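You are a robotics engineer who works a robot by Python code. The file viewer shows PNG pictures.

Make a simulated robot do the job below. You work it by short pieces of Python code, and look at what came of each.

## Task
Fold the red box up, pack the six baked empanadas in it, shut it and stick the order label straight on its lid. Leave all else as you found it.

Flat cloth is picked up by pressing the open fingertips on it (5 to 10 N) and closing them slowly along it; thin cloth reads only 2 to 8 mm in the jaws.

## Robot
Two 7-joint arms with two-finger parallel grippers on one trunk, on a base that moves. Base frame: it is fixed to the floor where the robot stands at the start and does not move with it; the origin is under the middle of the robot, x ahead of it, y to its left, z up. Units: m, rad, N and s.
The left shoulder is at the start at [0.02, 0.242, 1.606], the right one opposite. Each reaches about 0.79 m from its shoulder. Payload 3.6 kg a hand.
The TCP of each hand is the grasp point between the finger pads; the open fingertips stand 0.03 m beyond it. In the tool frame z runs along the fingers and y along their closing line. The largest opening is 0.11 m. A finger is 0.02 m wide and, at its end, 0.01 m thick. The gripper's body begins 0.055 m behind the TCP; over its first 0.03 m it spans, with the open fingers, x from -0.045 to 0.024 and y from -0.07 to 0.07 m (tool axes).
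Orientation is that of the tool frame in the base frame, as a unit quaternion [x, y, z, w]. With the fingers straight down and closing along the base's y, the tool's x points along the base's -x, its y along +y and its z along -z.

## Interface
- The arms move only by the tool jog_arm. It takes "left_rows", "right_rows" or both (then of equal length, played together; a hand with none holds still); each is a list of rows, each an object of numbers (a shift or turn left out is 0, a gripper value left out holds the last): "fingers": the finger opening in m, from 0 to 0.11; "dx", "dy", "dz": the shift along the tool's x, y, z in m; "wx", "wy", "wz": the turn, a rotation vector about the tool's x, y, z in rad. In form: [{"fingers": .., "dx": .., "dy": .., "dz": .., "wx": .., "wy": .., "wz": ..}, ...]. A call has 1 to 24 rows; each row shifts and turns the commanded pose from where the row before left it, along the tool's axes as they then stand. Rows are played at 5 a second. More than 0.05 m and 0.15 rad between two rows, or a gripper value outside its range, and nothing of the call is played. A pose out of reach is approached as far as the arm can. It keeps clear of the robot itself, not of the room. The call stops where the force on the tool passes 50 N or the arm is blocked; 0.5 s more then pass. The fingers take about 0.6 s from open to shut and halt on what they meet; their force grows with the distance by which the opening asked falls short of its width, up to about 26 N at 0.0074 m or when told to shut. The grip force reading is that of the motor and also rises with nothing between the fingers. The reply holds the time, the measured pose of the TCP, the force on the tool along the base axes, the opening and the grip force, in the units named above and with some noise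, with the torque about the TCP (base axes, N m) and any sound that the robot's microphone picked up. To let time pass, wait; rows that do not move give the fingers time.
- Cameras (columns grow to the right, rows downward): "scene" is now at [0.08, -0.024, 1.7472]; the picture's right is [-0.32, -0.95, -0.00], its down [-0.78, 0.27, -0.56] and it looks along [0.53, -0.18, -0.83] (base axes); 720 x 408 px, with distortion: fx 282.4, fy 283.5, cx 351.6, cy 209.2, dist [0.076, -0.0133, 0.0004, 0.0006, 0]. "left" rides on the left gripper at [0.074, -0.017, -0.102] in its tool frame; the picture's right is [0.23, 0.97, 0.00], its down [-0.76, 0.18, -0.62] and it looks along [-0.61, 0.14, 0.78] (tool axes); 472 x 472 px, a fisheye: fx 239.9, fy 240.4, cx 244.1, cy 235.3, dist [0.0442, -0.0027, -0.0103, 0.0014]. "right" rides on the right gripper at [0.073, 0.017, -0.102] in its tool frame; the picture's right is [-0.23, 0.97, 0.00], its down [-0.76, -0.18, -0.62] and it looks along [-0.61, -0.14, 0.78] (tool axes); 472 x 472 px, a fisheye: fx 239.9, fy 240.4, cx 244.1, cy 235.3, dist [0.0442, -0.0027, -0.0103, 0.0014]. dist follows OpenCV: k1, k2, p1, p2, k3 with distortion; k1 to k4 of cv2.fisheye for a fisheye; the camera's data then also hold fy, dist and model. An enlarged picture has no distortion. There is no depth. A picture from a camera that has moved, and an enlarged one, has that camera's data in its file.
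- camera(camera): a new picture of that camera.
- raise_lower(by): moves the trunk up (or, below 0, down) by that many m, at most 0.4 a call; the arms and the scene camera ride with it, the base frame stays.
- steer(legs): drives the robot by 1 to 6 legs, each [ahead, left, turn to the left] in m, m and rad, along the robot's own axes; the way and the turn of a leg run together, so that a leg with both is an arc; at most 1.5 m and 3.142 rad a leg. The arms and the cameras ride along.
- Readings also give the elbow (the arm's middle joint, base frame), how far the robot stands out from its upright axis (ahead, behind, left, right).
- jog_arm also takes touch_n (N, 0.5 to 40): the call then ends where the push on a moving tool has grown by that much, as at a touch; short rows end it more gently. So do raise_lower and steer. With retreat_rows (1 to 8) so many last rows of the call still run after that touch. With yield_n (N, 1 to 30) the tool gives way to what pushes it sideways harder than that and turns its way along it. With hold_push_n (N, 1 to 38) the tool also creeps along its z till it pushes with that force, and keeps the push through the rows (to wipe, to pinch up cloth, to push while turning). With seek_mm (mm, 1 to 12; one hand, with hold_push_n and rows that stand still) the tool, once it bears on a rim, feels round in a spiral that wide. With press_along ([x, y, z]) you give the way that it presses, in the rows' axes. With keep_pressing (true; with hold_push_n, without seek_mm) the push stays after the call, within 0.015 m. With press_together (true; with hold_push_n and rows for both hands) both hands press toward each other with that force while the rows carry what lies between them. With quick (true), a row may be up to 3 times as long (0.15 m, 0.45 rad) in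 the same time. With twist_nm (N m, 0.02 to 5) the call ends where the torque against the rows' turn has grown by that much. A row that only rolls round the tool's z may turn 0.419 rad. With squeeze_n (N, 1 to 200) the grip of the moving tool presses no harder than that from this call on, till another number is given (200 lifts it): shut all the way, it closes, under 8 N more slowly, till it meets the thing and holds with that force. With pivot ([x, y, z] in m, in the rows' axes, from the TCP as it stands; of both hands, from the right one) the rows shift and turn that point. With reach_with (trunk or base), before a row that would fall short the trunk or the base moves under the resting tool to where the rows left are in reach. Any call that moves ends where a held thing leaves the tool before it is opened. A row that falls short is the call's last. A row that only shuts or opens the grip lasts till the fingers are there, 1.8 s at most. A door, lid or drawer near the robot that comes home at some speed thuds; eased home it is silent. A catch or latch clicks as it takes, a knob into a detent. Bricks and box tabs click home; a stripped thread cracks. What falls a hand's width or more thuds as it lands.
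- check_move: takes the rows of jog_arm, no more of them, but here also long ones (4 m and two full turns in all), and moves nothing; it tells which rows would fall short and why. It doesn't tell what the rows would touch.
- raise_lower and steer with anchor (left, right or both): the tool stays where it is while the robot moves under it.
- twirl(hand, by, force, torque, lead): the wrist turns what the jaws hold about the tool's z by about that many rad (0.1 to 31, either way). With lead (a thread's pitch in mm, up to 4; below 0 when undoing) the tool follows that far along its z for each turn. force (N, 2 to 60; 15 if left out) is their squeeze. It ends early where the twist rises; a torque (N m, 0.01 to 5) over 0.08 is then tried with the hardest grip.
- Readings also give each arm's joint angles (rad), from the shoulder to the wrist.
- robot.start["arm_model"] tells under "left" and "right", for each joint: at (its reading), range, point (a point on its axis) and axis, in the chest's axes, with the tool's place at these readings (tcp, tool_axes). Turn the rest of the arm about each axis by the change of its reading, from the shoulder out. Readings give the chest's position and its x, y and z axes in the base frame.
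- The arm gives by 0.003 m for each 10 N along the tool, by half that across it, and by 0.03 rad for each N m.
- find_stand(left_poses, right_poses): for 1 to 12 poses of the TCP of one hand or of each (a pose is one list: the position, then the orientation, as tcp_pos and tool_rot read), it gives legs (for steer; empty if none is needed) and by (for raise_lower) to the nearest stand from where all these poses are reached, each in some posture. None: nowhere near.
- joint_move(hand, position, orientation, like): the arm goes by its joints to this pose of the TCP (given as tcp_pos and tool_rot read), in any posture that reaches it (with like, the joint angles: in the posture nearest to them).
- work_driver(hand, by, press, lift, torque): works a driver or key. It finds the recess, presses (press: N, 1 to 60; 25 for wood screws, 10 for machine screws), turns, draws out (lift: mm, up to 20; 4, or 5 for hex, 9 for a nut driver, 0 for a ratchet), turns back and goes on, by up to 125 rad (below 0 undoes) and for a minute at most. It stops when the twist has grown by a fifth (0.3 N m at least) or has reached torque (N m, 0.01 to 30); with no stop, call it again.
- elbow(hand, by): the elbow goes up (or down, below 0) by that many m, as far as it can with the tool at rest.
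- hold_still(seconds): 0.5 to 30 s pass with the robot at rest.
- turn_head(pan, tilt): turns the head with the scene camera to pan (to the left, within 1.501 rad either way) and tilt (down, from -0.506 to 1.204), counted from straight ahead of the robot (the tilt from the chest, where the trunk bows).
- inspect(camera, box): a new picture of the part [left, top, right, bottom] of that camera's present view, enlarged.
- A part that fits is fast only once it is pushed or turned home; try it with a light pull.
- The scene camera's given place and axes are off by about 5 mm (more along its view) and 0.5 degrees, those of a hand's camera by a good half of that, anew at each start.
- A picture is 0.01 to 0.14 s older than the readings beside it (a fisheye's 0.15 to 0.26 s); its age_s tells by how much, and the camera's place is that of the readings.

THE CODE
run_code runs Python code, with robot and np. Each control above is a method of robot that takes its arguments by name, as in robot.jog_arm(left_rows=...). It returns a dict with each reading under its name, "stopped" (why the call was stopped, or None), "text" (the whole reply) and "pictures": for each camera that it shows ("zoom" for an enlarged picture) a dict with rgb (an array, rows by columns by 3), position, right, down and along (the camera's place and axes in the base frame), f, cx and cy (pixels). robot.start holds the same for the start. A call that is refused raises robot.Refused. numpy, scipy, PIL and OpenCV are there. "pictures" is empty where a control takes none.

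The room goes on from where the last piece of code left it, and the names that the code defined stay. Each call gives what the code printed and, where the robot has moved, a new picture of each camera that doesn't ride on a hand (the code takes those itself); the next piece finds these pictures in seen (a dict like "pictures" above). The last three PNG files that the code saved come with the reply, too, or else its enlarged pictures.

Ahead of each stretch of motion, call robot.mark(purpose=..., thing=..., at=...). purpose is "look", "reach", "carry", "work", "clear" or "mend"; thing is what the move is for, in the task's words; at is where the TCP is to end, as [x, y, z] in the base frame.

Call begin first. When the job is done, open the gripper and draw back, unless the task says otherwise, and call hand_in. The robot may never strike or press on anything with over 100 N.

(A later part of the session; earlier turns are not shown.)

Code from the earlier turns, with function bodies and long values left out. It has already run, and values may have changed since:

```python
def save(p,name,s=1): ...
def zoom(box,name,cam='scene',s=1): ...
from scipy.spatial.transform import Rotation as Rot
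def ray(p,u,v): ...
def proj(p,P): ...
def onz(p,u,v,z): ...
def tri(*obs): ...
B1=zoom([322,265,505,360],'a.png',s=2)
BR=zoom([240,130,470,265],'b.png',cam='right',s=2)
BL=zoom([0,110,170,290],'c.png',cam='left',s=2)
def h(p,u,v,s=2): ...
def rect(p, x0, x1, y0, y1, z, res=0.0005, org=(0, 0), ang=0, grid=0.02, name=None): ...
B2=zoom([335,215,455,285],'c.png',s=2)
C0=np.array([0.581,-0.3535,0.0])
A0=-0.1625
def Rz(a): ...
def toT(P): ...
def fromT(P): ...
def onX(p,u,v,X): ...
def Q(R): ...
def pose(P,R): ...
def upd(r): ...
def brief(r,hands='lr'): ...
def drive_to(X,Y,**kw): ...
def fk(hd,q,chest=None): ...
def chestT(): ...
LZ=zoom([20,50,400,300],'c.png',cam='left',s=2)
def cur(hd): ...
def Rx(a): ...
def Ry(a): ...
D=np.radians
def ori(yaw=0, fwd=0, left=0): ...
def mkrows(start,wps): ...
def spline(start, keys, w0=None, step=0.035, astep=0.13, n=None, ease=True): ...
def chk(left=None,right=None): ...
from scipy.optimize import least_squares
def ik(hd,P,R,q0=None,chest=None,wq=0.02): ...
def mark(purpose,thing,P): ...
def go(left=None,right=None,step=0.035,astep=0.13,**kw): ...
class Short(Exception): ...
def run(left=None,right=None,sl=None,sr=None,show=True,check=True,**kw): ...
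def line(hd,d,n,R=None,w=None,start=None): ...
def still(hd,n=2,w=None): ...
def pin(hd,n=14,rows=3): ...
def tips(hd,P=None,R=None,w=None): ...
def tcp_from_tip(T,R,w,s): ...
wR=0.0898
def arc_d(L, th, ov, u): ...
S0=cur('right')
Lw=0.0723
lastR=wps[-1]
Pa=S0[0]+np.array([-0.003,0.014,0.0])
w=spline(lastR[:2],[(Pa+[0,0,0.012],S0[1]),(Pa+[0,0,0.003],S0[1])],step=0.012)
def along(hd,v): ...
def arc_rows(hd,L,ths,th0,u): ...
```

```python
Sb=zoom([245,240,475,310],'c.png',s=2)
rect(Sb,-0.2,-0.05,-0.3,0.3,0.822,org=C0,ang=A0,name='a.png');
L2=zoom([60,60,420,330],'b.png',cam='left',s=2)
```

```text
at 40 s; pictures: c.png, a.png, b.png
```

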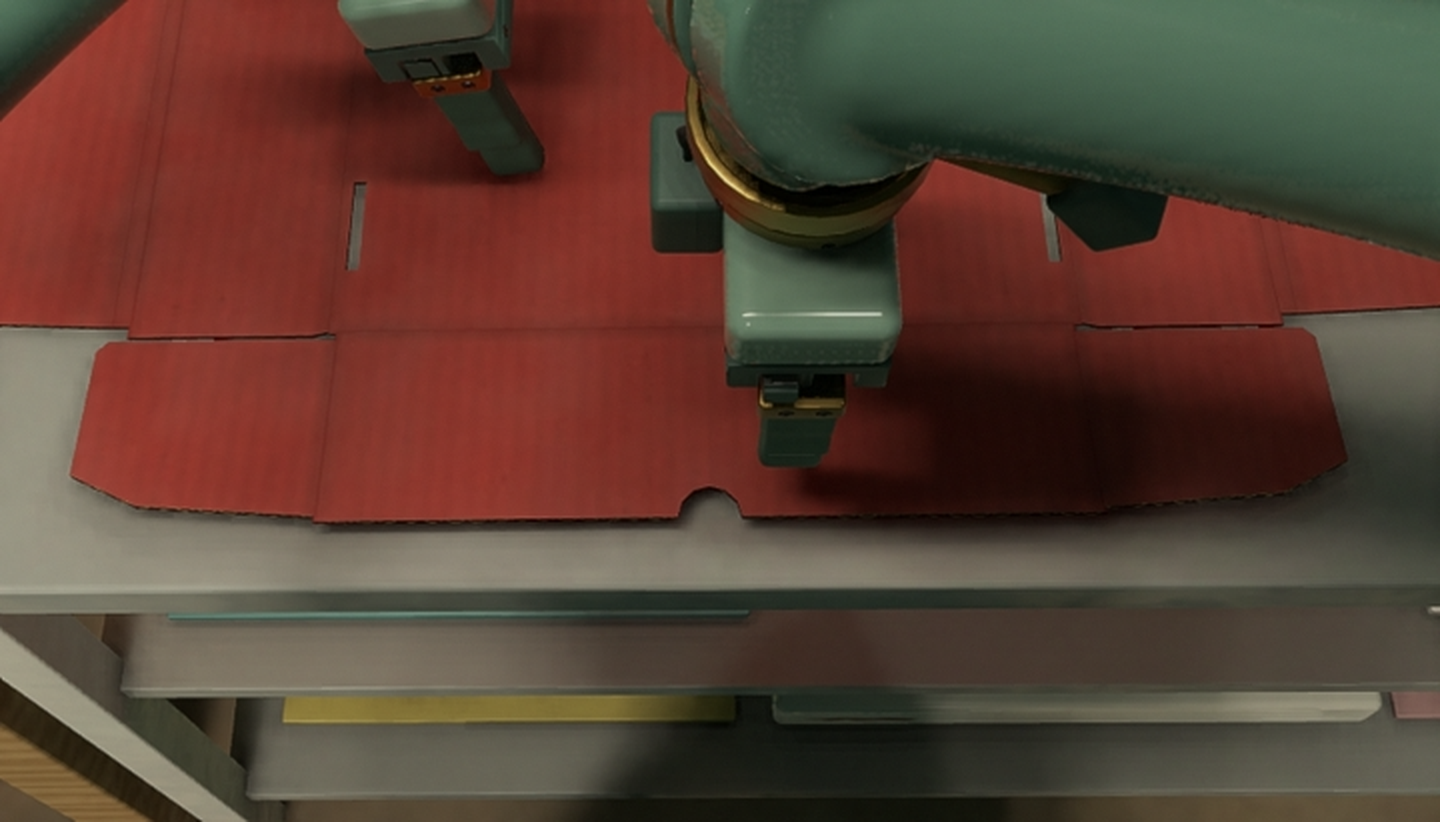

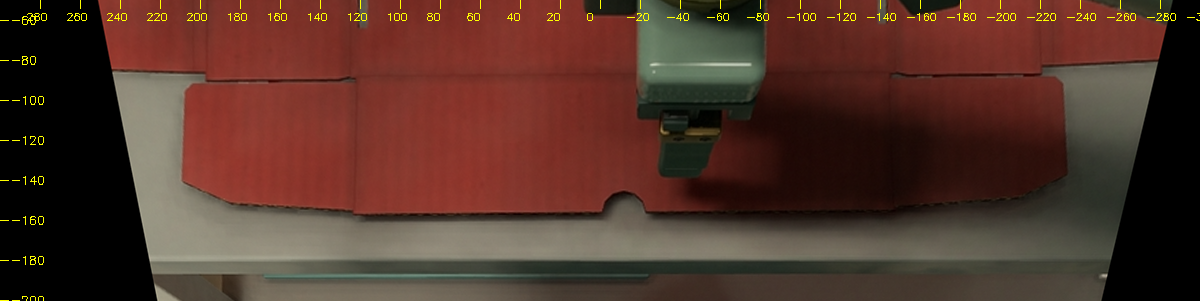

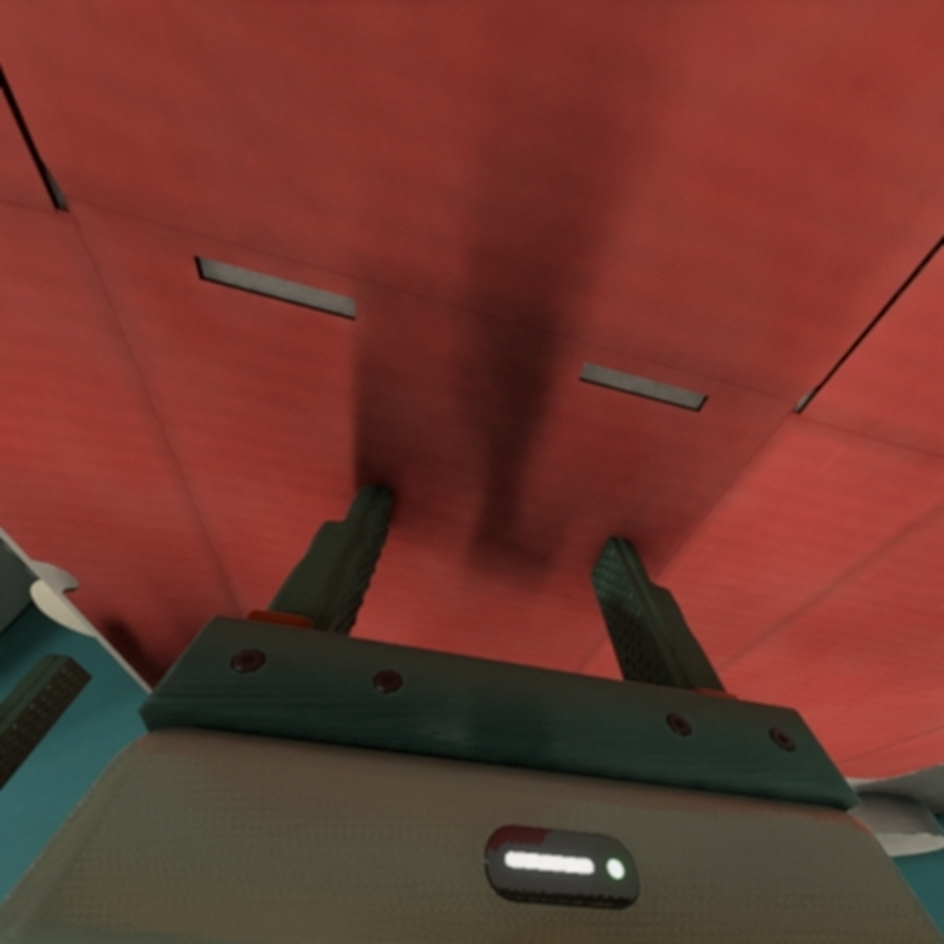

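```python
ZT=0.8205
RR2=ori(90,25)
T=np.array([-0.165,-0.033,ZT+0.0075])
mark('mend','raised edge of the front wall',tcp_from_tip(T,RR2,wR,1))
go(right=[(tcp_from_tip([-0.166,-0.033,ZT+0.028],ori(90,15),wR,1),ori(90,15)),(tcp_from_tip(T,RR2,wR,1),RR2)],step=0.015,astep=0.1,show=False)
r=run(right=line('right',[0,0,-0.008],8),touch_n=2.5);print(tips('right'))
R3=zoom([240,170,370,270],'b.png',cam='right',s=2)
```

```text
t=43.1 stopped=stopped in row 6 (right hand): the force on the tool changed by as much as was asked; the commanded pose now lies on the row's line, as far along as the tool got
left P=[0.0272 0.0741 0.8539] z=[ 0.004 -0.214 -0.977] y=[1.    0.006 0.003] F=[ 0.8  1.5 27.6] T=[0.19 0.23 0.18] w=0.0802 g=0.2
right P=[-0.1375 -0.0337  0.871 ] z=[ 0.421 -0.001 -0.907] y=[-0.907 -0.003 -0.421] F=[0.1 0.3 1.1] T=[0.06 0.04 0.01] w=0.0898 g=0.1
right joints allow a turn about the tool's z of: [3.142, -4.363]
stopped in row 6 (right hand): the force on the tool changed by as much as was asked; the commanded pose now lies on the row's line, as far along as the tool got
[array([-0.1655, -0.0339,  0.8249]), array([-0.0841, -0.0336,  0.8627])]
at 43 s; pictures: scene, b.png
```

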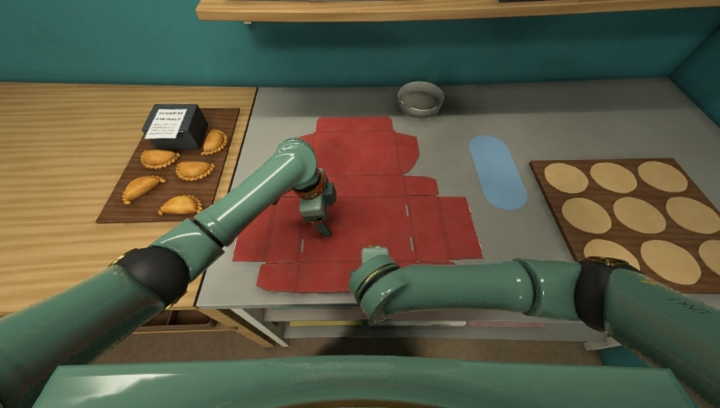

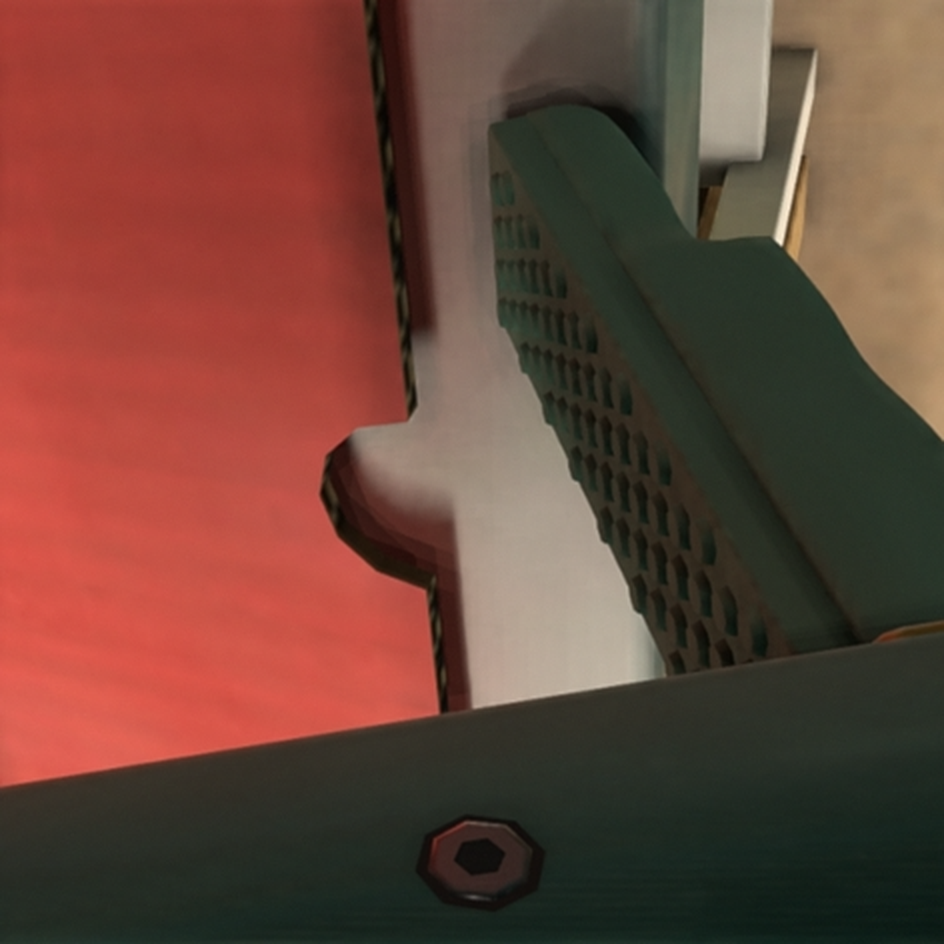

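```python
mark('work','front wall of the red box',tcp_from_tip([-0.088+0.02,-0.033,ZT+0.055],RR2,wR,1))
r=run(right=line('right',[0.005,0,0.0003],2)+line('right',[0.005,0,0.0003],1)*3,hold_push_n=6,press_along=along('right',[1,0,0]));print(tips('right'))
R3=zoom([240,170,370,270],'a.png',cam='right',s=2)
r=run(right=arc_rows('right',Lw,[7,10,14,19,24,28,30,30,30,30],5,[1,0,0]),hold_push_n=5,press_along=along('right',[1,0,0]));print(tips('right'))
R3=zoom([240,170,370,270],'b.png',cam='right',s=2)
```

```text
t=44.3 stopped=None
left P=[0.0272 0.0741 0.8539] z=[ 0.004 -0.214 -0.977] y=[1.    0.006 0.003] F=[ 0.6  2.7 27. ] T=[0.17 0.29 0.14] w=0.0802 g=0.2
right P=[-0.127  -0.0335  0.8693] z=[ 0.415  0.    -0.91 ] y=[-0.91  -0.006 -0.415] F=[-5.3 -0.9  1. ] T=[-0.06  0.21  0.03] w=0.0910 g=2.1
right joints allow a turn about the tool's z of: [3.142, -4.363]
[array([-0.1559, -0.0337,  0.8231]), array([-0.0731, -0.0332,  0.8609])]
t=46.6 stopped=None
left P=[0.0273 0.0741 0.8539] z=[ 0.004 -0.214 -0.977] y=[1.    0.006 0.003] F=[-0.1  3.1 26.7] T=[0.18 0.27 0.12] w=0.0802 g=0.7
right P=[-0.121  -0.0337  0.8999] z=[ 0.419 -0.004 -0.908] y=[-0.908 -0.005 -0.419] F=[-3.6  0.3 -5. ] T=[-0.01  0.05 -0.05] w=0.0907 g=2.1
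right joints allow a turn about the tool's z of: [2.967, -4.363]
[array([-0.1496, -0.0341,  0.8537]), array([-0.0673, -0.0336,  0.8917])]
at 47 s; pictures: scene, a.png, b.png
```

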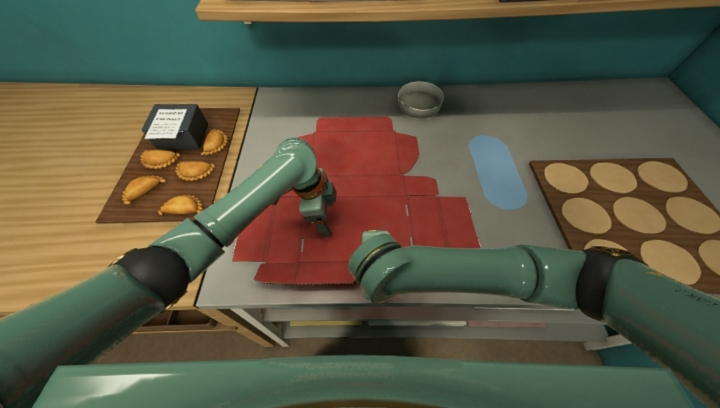

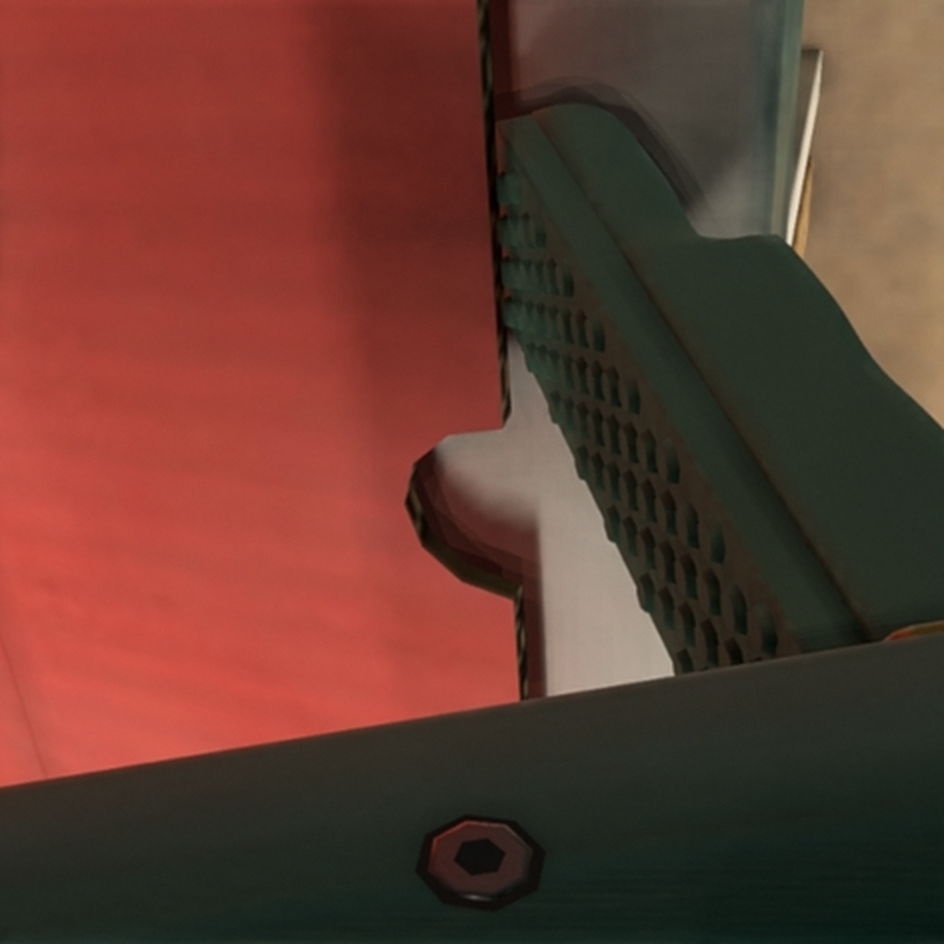

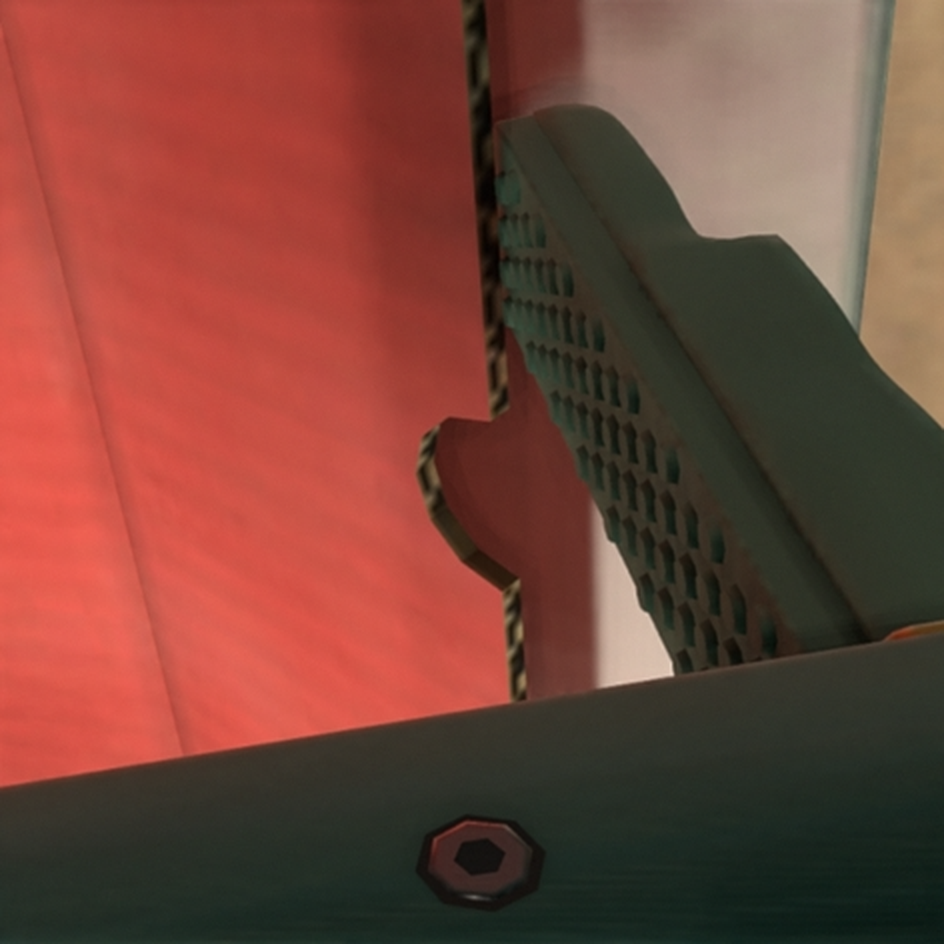

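```python
Hx,Hz=-0.0855,0.822
S=cur('right');Tp=tips('right')[0];off=S[0]-Tp
r0=np.hypot(Tp[0]-Hx,Tp[2]-Hz);th0=np.degrees(np.arctan2(Tp[2]-Hz,Hx-Tp[0]));print(r0,th0)
def fw(th,r): return np.array([Hx-r*np.cos(D(th)),Tp[1],Hz+r*np.sin(D(th))])+off
seq=[(th0+1,r0-0.001),(32,r0-0.0015),(37,r0-0.002),(42,r0-0.002),(47,r0-0.003),(52,r0-0.005),(57,r0-0.008),(63,r0-0.011),(70,0.058),(78,0.056),(86,0.055),(94,0.055),(100,0.055),(100,0.055),(100,0.055),(100,0.055)]
wps=[(fw(a,rr),S[1]) for a,rr in seq]
r=run(right=wps,sr=S);lastR=wps[-1];print(tips('right'))
R3=zoom([110,90,400,300],'b.png',cam='right',s=2)
```

```text
0.07153706018257089 26.269830298173286
t=49.8 stopped=None
left P=[0.0273 0.074  0.8539] z=[ 0.004 -0.214 -0.977] y=[1.    0.006 0.003] F=[ 0.   2.2 27.2] T=[0.17 0.29 0.14] w=0.0802 g=0.3
right P=[-0.0464 -0.0333  0.9246] z=[ 0.413  0.001 -0.911] y=[-0.911 -0.003 -0.413] F=[-4.8 -0.9  0.7] T=[-0.05  0.24  0.  ] w=0.0902 g=1.7
right joints allow a turn about the tool's z of: [3.142, -4.014]
[array([-0.0751, -0.0335,  0.8786]), array([ 0.007 , -0.0332,  0.9159])]
at 50 s; pictures: scene, b.png
```

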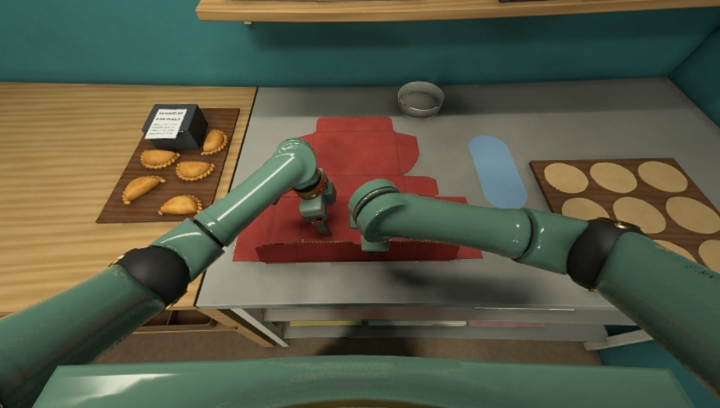

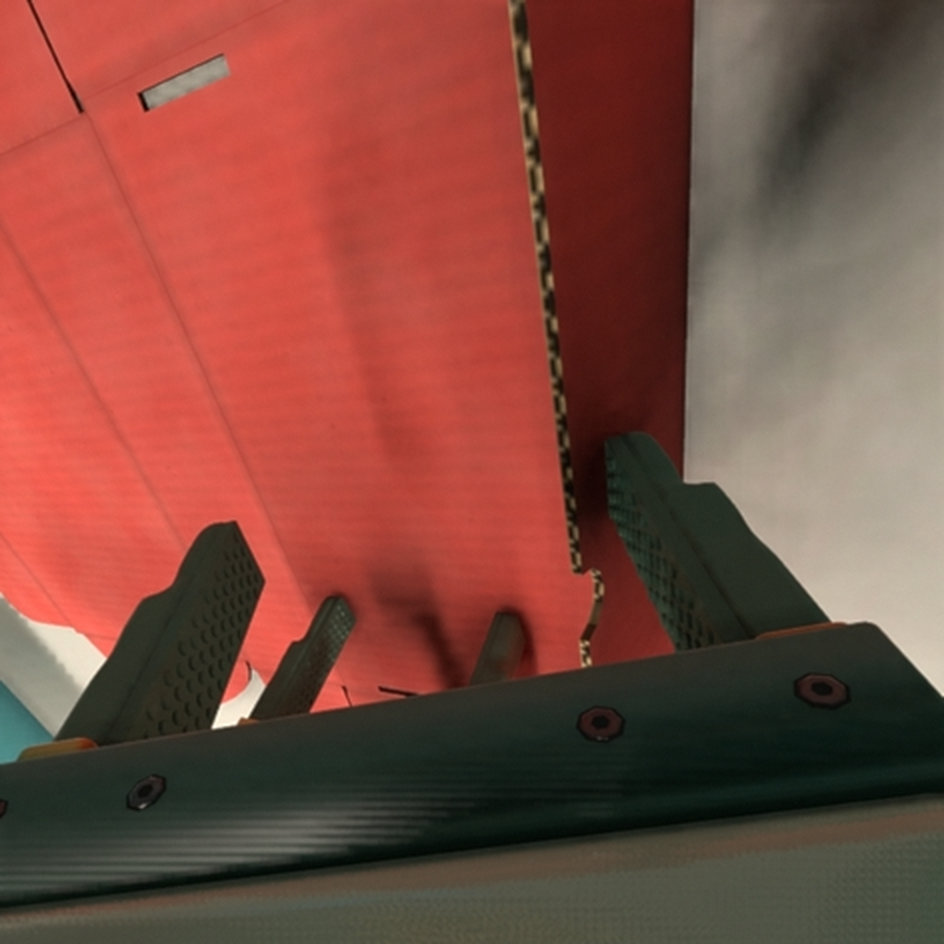

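```python
seq=[(92,0.055),(85,0.055),(80,0.055),(80,0.055),(80,0.055),(80,0.055)]
wps=[(fw(a,rr),S[1]) for a,rr in seq]
r=run(right=wps,sr=lastR[:2]);lastR=wps[-1];print(tips('right'))
R3=zoom([110,90,400,300],'b.png',cam='right',s=2)
```

```text
t=51.1 stopped=None
left P=[0.0273 0.074  0.8539] z=[ 0.004 -0.214 -0.977] y=[1.    0.006 0.003] F=[ 0.2  3.3 26.9] T=[0.17 0.25 0.13] w=0.0802 g=0.2
right P=[-0.0639 -0.034   0.9243] z=[ 0.42  -0.002 -0.907] y=[-0.907 -0.005 -0.42 ] F=[-3.   0.9  0.8] T=[ 0.05  0.16 -0.01] w=0.0903 g=0.9
right joints allow a turn about the tool's z of: [3.142, -4.014]
[array([-0.0923, -0.0343,  0.8781]), array([-0.0104, -0.0338,  0.916 ])]
at 51 s; pictures: scene, b.png
```

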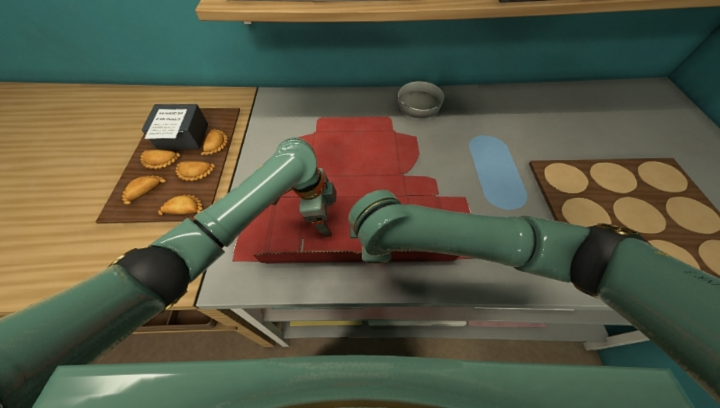

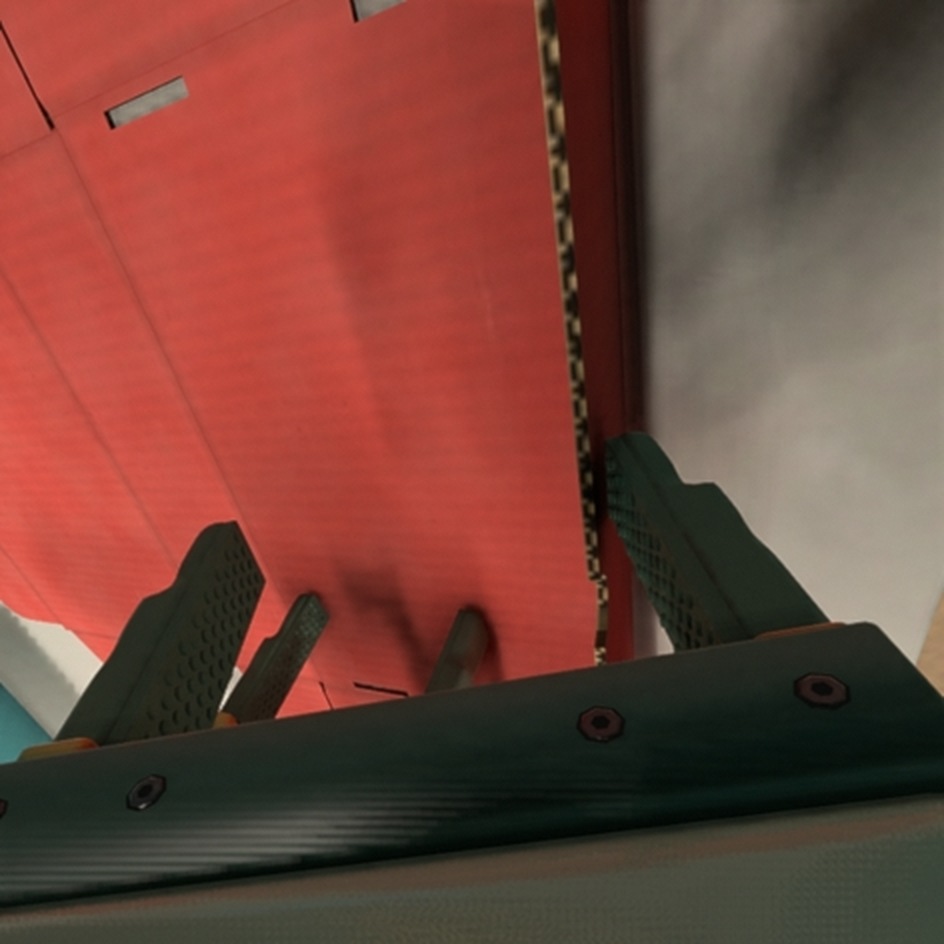

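```python
seq=[(90,0.056),(102,0.056),(114,0.056),(124,0.056),(132,0.056),(136,0.056),(136,0.056),(136,0.056),(136,0.056)]
wps=[(fw(a,rr),S[1]) for a,rr in seq]
r=run(right=wps,sr=lastR[:2]);lastR=wps[-1];print(tips('right'))
R3=zoom([110,90,400,330],'b.png',cam='right',s=2)
L3=zoom([0,130,260,380],'a.png',cam='left',s=2)
```

```text
t=53.0 stopped=None
left P=[0.0273 0.074  0.8539] z=[ 0.004 -0.214 -0.977] y=[1.    0.006 0.003] F=[ 1.   2.2 26. ] T=[0.15 0.26 0.15] w=0.0802 g=0.2
right P=[-0.0159 -0.0345  0.9091] z=[ 0.415 -0.    -0.91 ] y=[-0.91  -0.003 -0.415] F=[-4.8 -0.2  2.3] T=[-0.06  0.3   0.01] w=0.0903 g=1.1
right joints allow a turn about the tool's z of: [3.142, -3.84]
[array([-0.0446, -0.0347,  0.8631]), array([ 0.0376, -0.0344,  0.9005])]
at 53 s; pictures: scene, b.png, a.png
```

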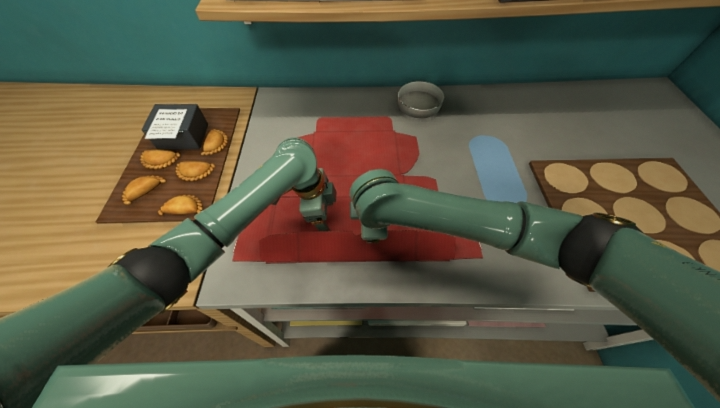

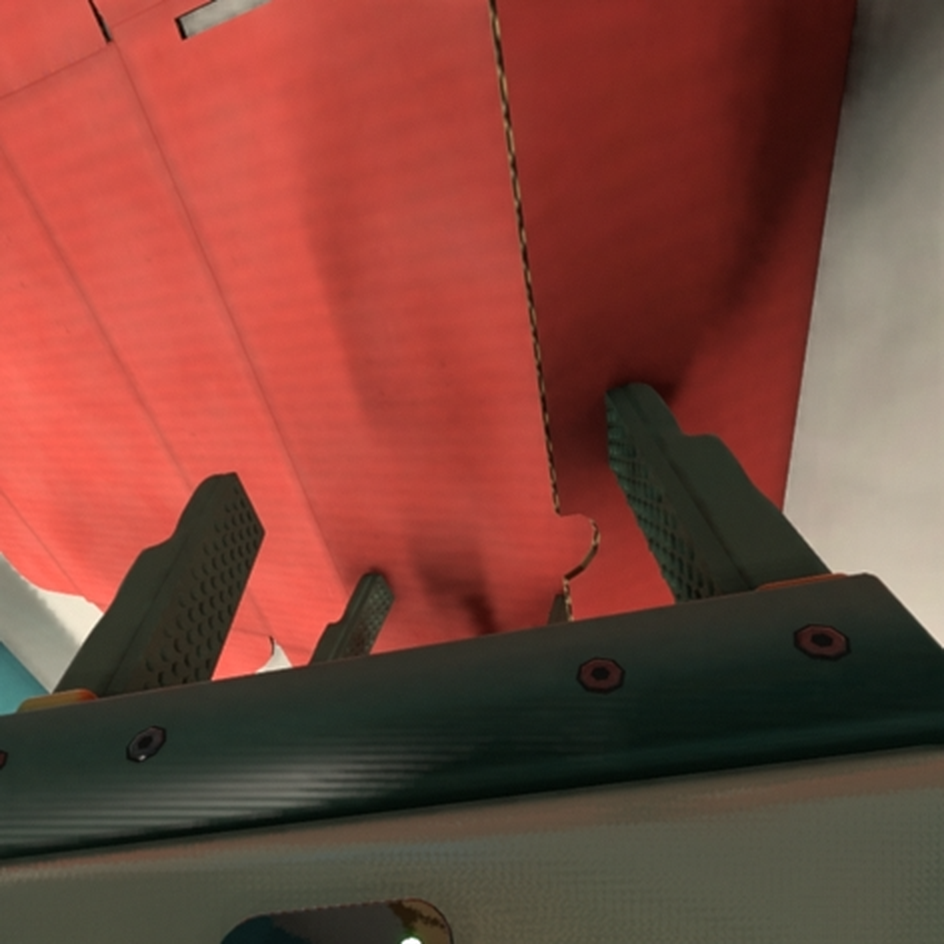

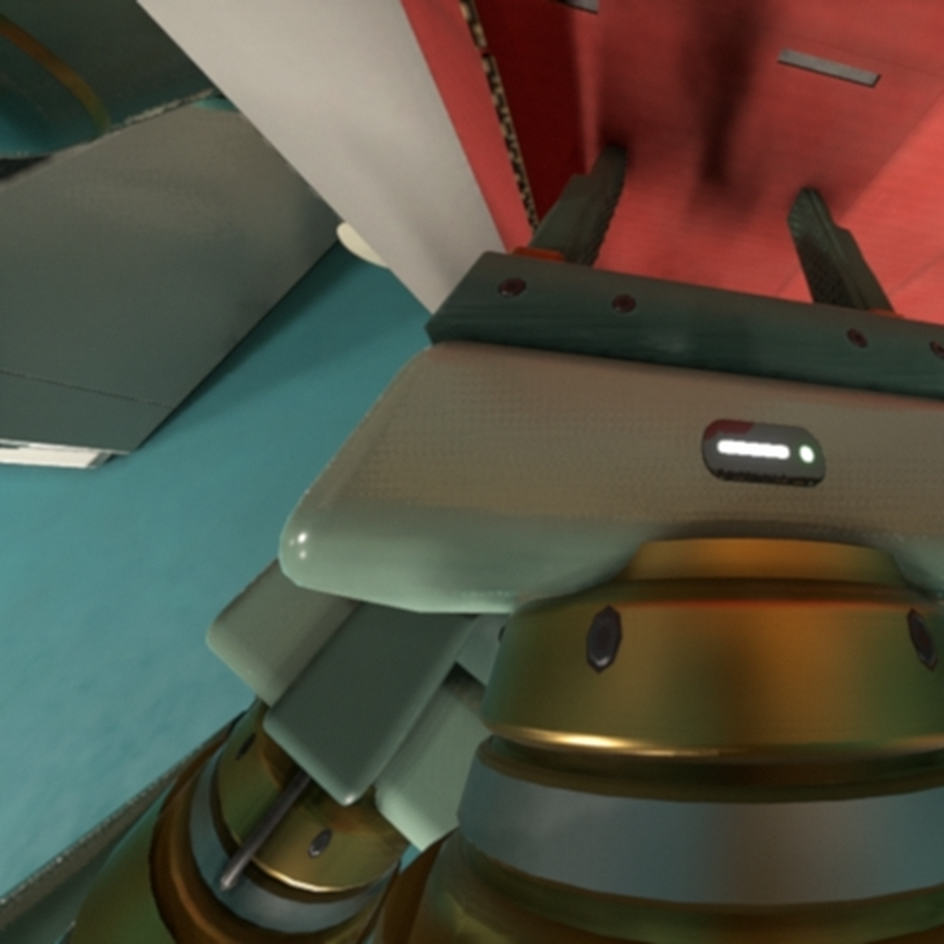

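```python
mark('clear','front wall of the red box',fw(75,0.065))
seq=[(126,0.057),(112,0.058),(98,0.06),(85,0.063),(75,0.066),(75,0.066)]
wps=[(fw(a,rr),S[1]) for a,rr in seq]
r=run(right=wps,sr=lastR[:2]);lastR=wps[-1];print(tips('right'))
R3=zoom([110,60,400,330],'b.png',cam='right',s=2)
Sc=zoom([225,215,495,285],'a.png',s=2)
```

```text
t=54.5 stopped=None
left P=[0.0273 0.074  0.8539] z=[ 0.004 -0.214 -0.977] y=[1.    0.006 0.003] F=[-0.9  3.3 26.6] T=[0.17 0.25 0.15] w=0.0802 g=0.5
right P=[-0.0714 -0.035   0.9323] z=[ 0.424 -0.001 -0.906] y=[-0.906 -0.005 -0.424] F=[ 0.6 -0.3 -1.1] T=[0.01 0.   0.  ] w=0.0895 g=0.5
right joints allow a turn about the tool's z of: [3.142, -4.189]
[array([-0.0992, -0.0352,  0.8862]), array([-0.0181, -0.0348,  0.9241])]
at 54 s; pictures: scene, b.png, a.png
```

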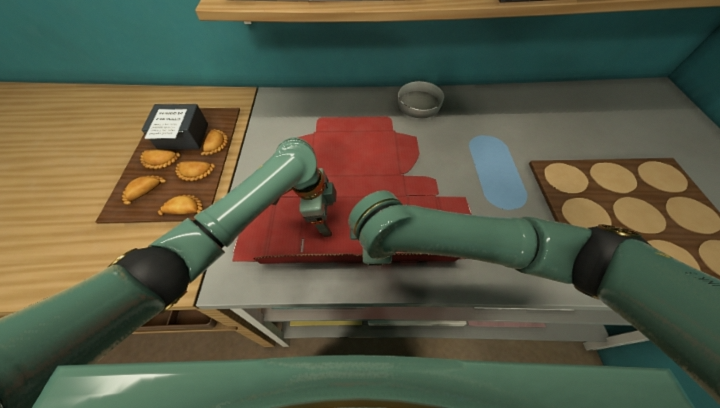

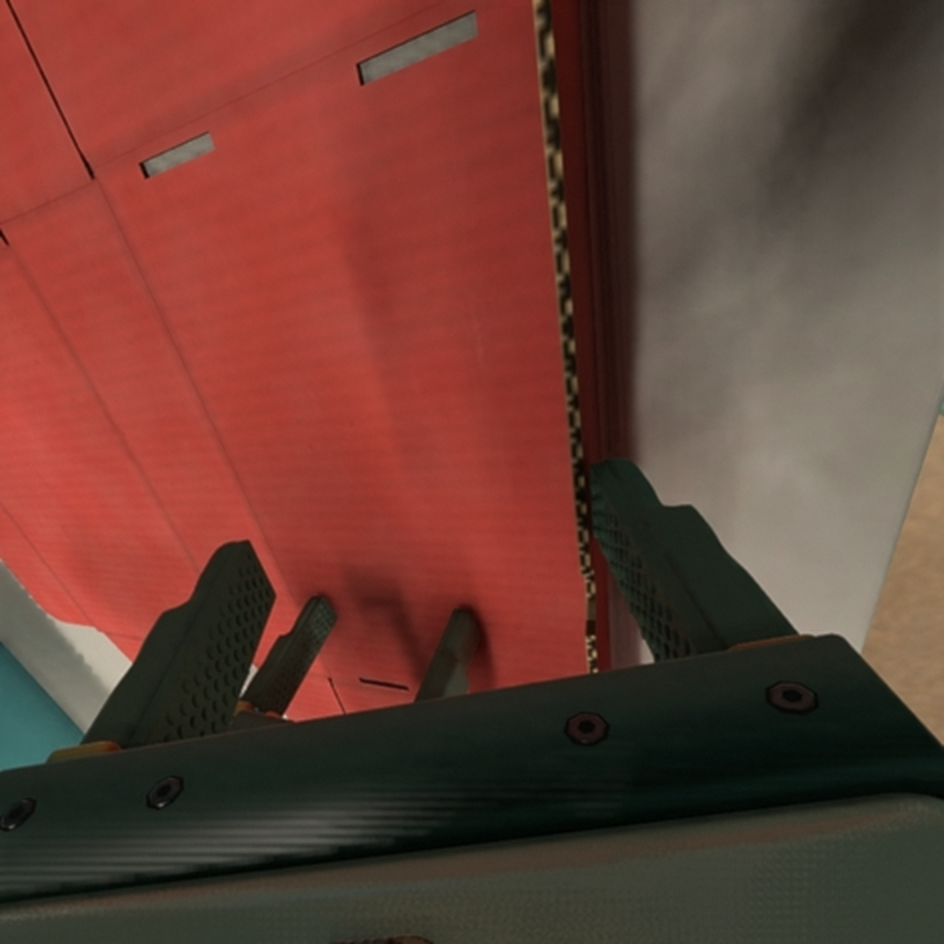

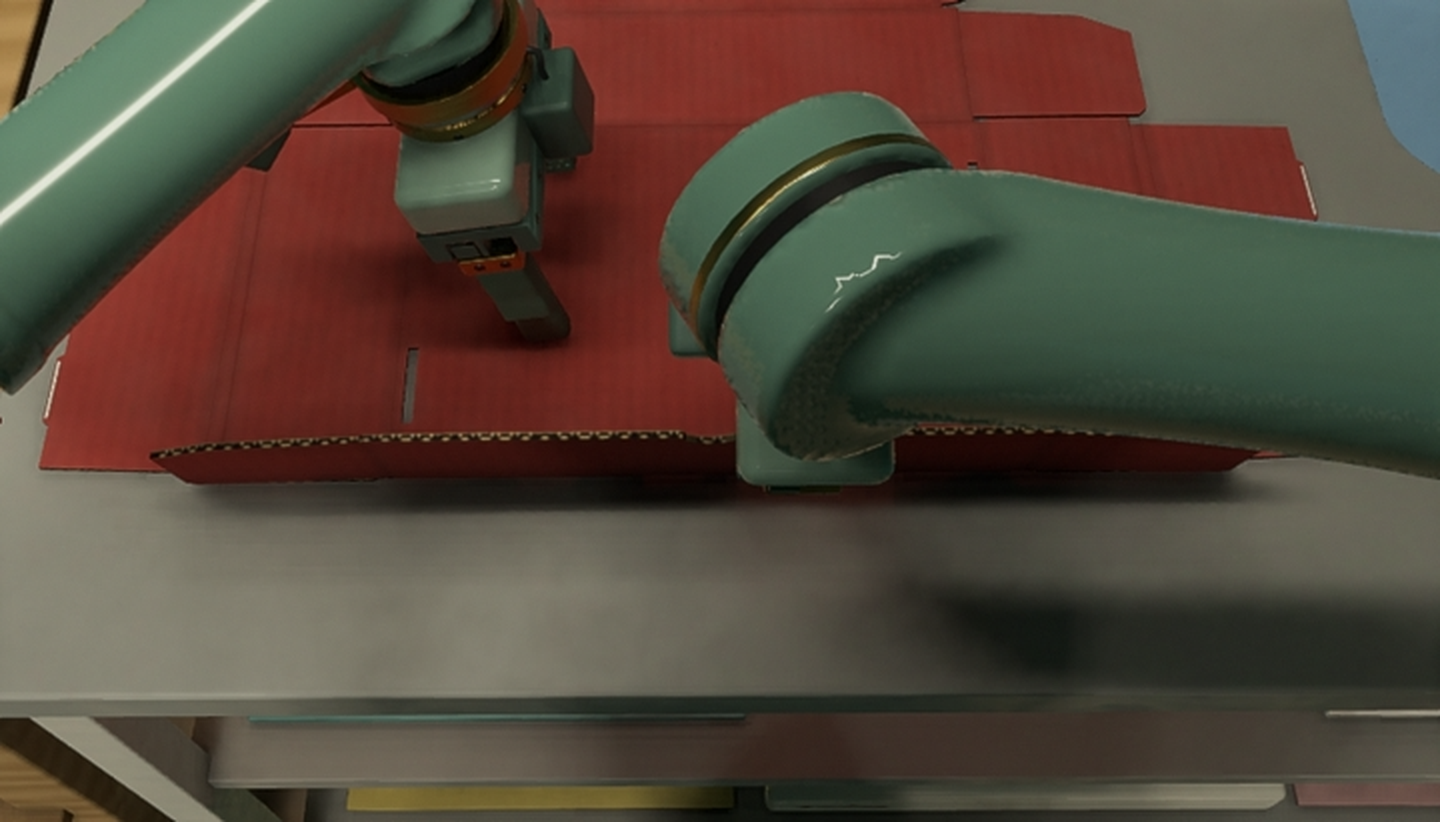

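```python
Sd=zoom([330,105,490,215],'a.png',s=2)
L4=zoom([60,20,420,300],'b.png',cam='left',s=2)
R4=zoom([90,20,400,300],'c.png',cam='right',s=2)
```

```text
at 54 s; pictures: a.png, b.png, c.png
```

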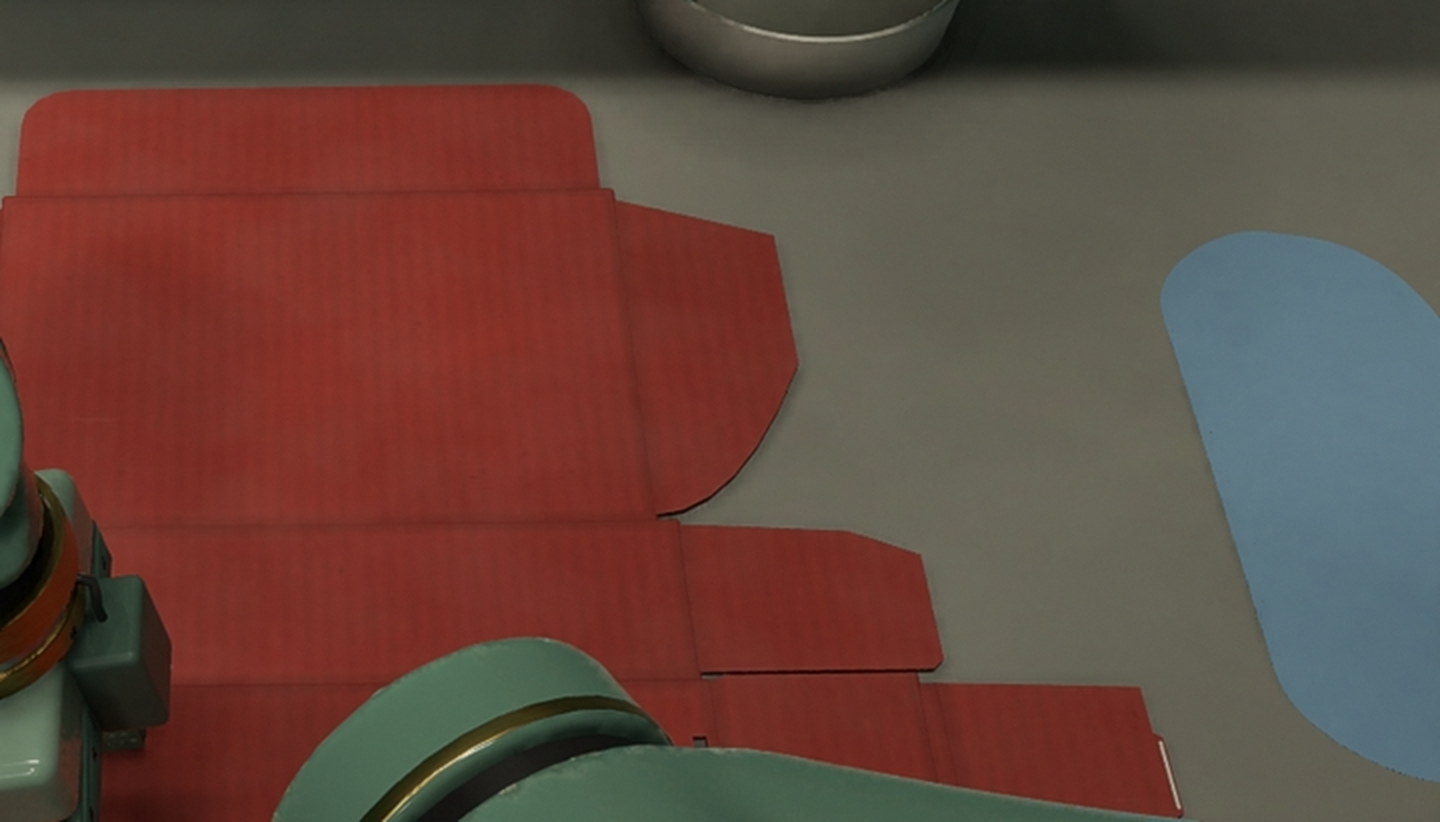

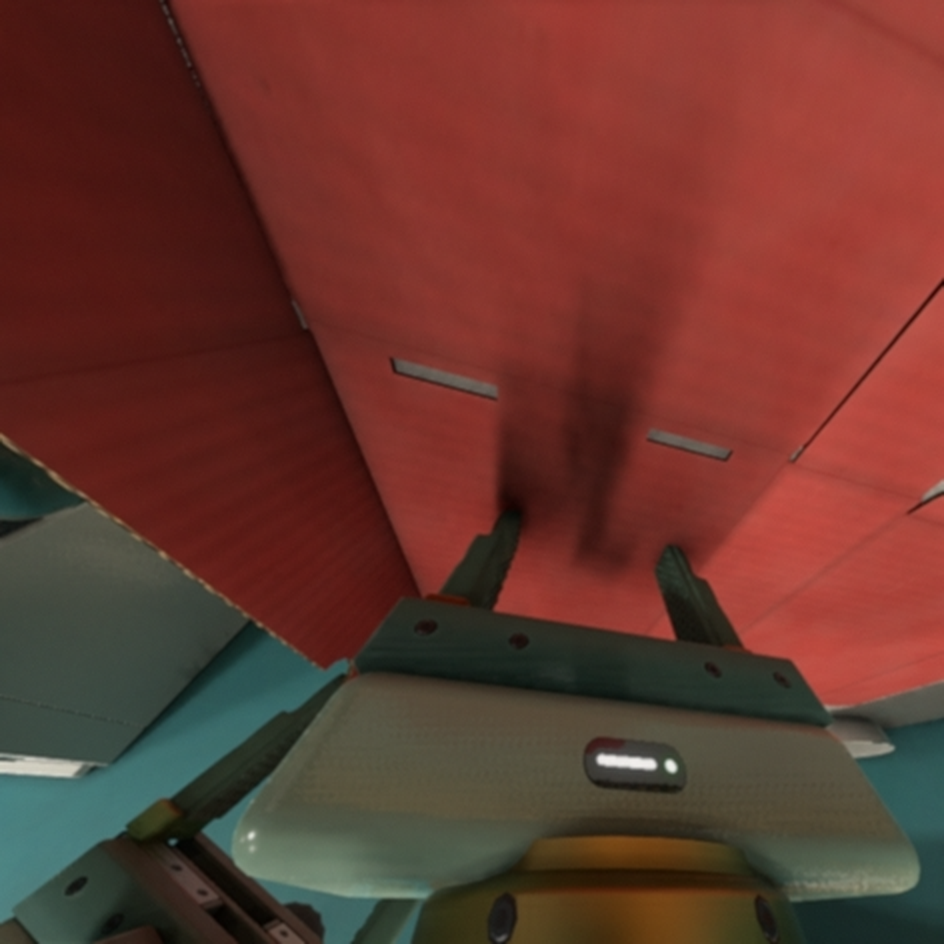

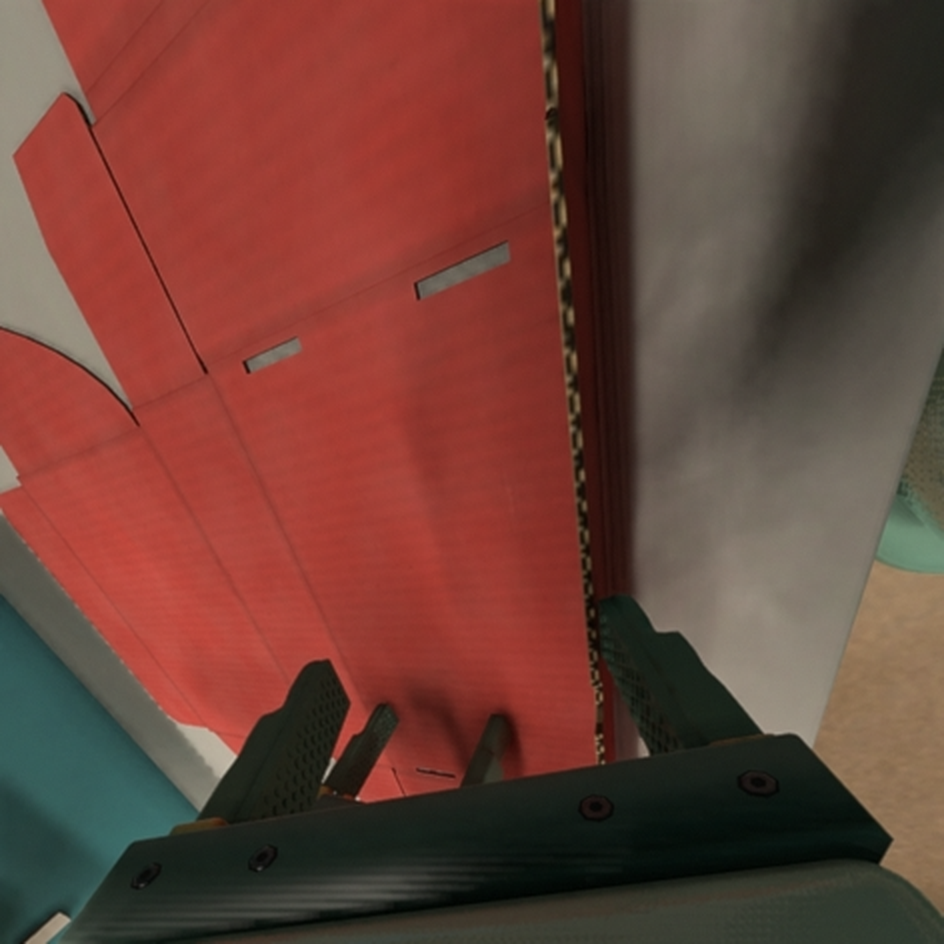

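```python
def corr(p,c):
    M=np.array([p['right'],p['down'],p['along']]).T;q=dict(p)
    M2=M@Rot.from_rotvec(c[3:]).as_matrix()
    q['position']=np.array(p['position'])+M@c[:3];q['right'],q['down'],q['along']=M2.T
    return q
OBS=[]
def ob(p,cam,k,lst):
    for (X,Y),(u,v) in lst: OBS.append((p,cam,k,np.array([X,Y])/1000,np.array(h(p,u,v)[1:])))
ob(B1,0,0,[((-48,131.3),(432,473)),((-48,-131.3),(1013,424)),((48,-131.3),(945,238)),((48,131.3),(402,281)),((-85.3,288.3),(81,584)),((85.3,288.3),(69,238)),((-85.3,-288.3),(1388,472)),((85.3,-288.3),(1229,150)),((-163,135),(467,741)),((-163,-135),(1117,682)),((145.5,221.3),(198,124)),((145.5,-221.3),(1056,61))])
ob(B2,0,0,[((341,126.8),(360,264)),((341,-126.8),(1006,221)),((312,190),(204,330)),((312,-190),(1187,264)),((240,-190),(1245,405))])
ob(BR,2,0,[((-48,131.3),(534,472)),((-48,-131.3),(214,493)),((48,-131.3),(202,587)),((-163,135),(605,324)),((-163,-135),(227,352)),((-85.3,288.3),(759,416)),((85.3,288.3),(645,594)),((-85.3,-288.3),(28,464)),((85.3,-288.3),(37,627))])
ob(BL,1,0,[((-48,131.3),(686,522)),((-48,-131.3),(226,378)),((48,-131.3),(287,508)),((-163,135),(688,370)),((-163,-135),(124,163)),((85.3,-288.3),(22,474))])
ob(LZ,1,1,[((-48,-131.3),(365,562)),((-48,131.3),(690,627)),((-163,-135),(286,365)),((-163,135),(746,488)),((-85.3,-288.3),(72,455)),((-85.3,288.3),(868,624)),((85.3,-288.3),(237,657))])
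ob(Sd,0,2,[((341,-126.8),(613,189)),((341,126.8),(3,198)),((312,-190),(774,236)),((240,-190),(798,365)),((145.5,-221.3),(921,555)),((163,-134.8),(679,520)),((85.3,-288.3),(1141,687))])
ob(Sc,0,2,[((-48,131.3),(411,385)),((-85.3,288.3),(40,467)),((85.3,-288.3),(1287,128)),((145.5,-221.3),(1130,33))])
ob(L4,1,2,[((-66,131.3),(392,366)),((-30,131.3),(498,393)),((30,131.3),(649,435)),((66,131.3),(730,455))])
ob(R4,2,2,[((-66,-131.3),(510,251)),((-30,-131.3),(417,291)),((30,-131.3),(300,344)),((66,-131.3),(246,368)),((145.5,-221.3),(14,155)),((30,131.3),(455,776)),((66,131.3),(417,771))])
def unpack(x): return x[:18].reshape(3,6),x[18:27].reshape(3,3),x[27],x[28]
def res(x,pr=True):
    cs,ps,s,z=unpack(x);out=[]
    for p,cam,k,m,uv in OBS:
        P=Rz(ps[k,2])@np.r_[m*s,0]+np.r_[ps[k,:2],z]
        d=np.linalg.norm(fromT(P)-p['position'])
        out+=list((proj(corr(p,cs[cam]),fromT(P))[0]-uv)/(0.6+0.0006/d*p['f']))
    if pr:
        out+=list(cs[0]/[.005,.005,.008,.009,.009,.009])+list(cs[1]/[.003,.003,.004,.005,.005,.005])+list(cs[2]/[.003,.003,.004,.005,.005,.005])
        out+=list((ps[0]-ps[1])/[.002,.002,.003])+[(z-0.8235)/0.001]
    return np.array(out)
x0=np.r_[np.zeros(27),1,0.8235];sol=least_squares(res,x0,x_scale=0.003)
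CS,PS,sc,zz=unpack(sol.x);print(CS,PS,sc,zz,sep='\n');print(np.round(res(sol.x,False).reshape(-1,2).T,1))
```

```text
[[-0.005  -0.004  -0.0088 -0.0014 -0.0052  0.0007]
 [-0.0037  0.0009 -0.0065 -0.0025  0.0023 -0.0011]
 [-0.0002  0.0022 -0.0008  0.0014 -0.0023  0.0009]]
[[ 0.0008 -0.0027  0.0007]
 [ 0.0014 -0.0024  0.0016]
 [ 0.0056 -0.0026  0.0095]]
1.0016501285408834
0.8228047529198073
[[ 0.5 -0.3 -0.3  0.3 -0.  -0.1  0.  -0.1 -0.  -0.2  0.2 -0.6  0.5  0.1  0.3 -0.   0.4 -0.5  0.  -0.1  0.3  0.3  0.3 -0.1 -0.3  0.1 -0.1  1.  -0.3 -0.6 -0.5
   0.9  1.1  0.2 -0.1  0.3 -1.2  1.2 -0.9 -0.2 -0.2 -0.1  0.2 -0.2  0.1 -0.3  0.1 -0.3  0.2  0.1  1.8 -0.1 -0.9 -1.9 -0.5  0.2  0.5  0.2 -0.5  0.1  0.1]
 [-0.4 -0.3 -0.  -0.2  0.6 -0.1  0.3 -0.6  0.3  0.1 -0.1 -0.3 -0.2 -0.   0.2  0.3  0.9  0.6  0.3 -0.1  0.1  0.1 -0.4 -0.4  0.4  0.2  0.5 -0.3 -0.2  0.4 -0.1
  -0.5  1.3 -0.2 -0.1  0.1  0.1  0.6  1.  -0.1 -0.7  0.   0.3 -0.1  0.3 -0.1 -0.3  0.3 -0.5 -0.3 -0.5 -0.2 -0.7 -0.1  0.5  0.5 -0.3 -0.4 -0.3 -0.  -0.7]]
at 54 s; pictures: none, as the robot has not moved
```

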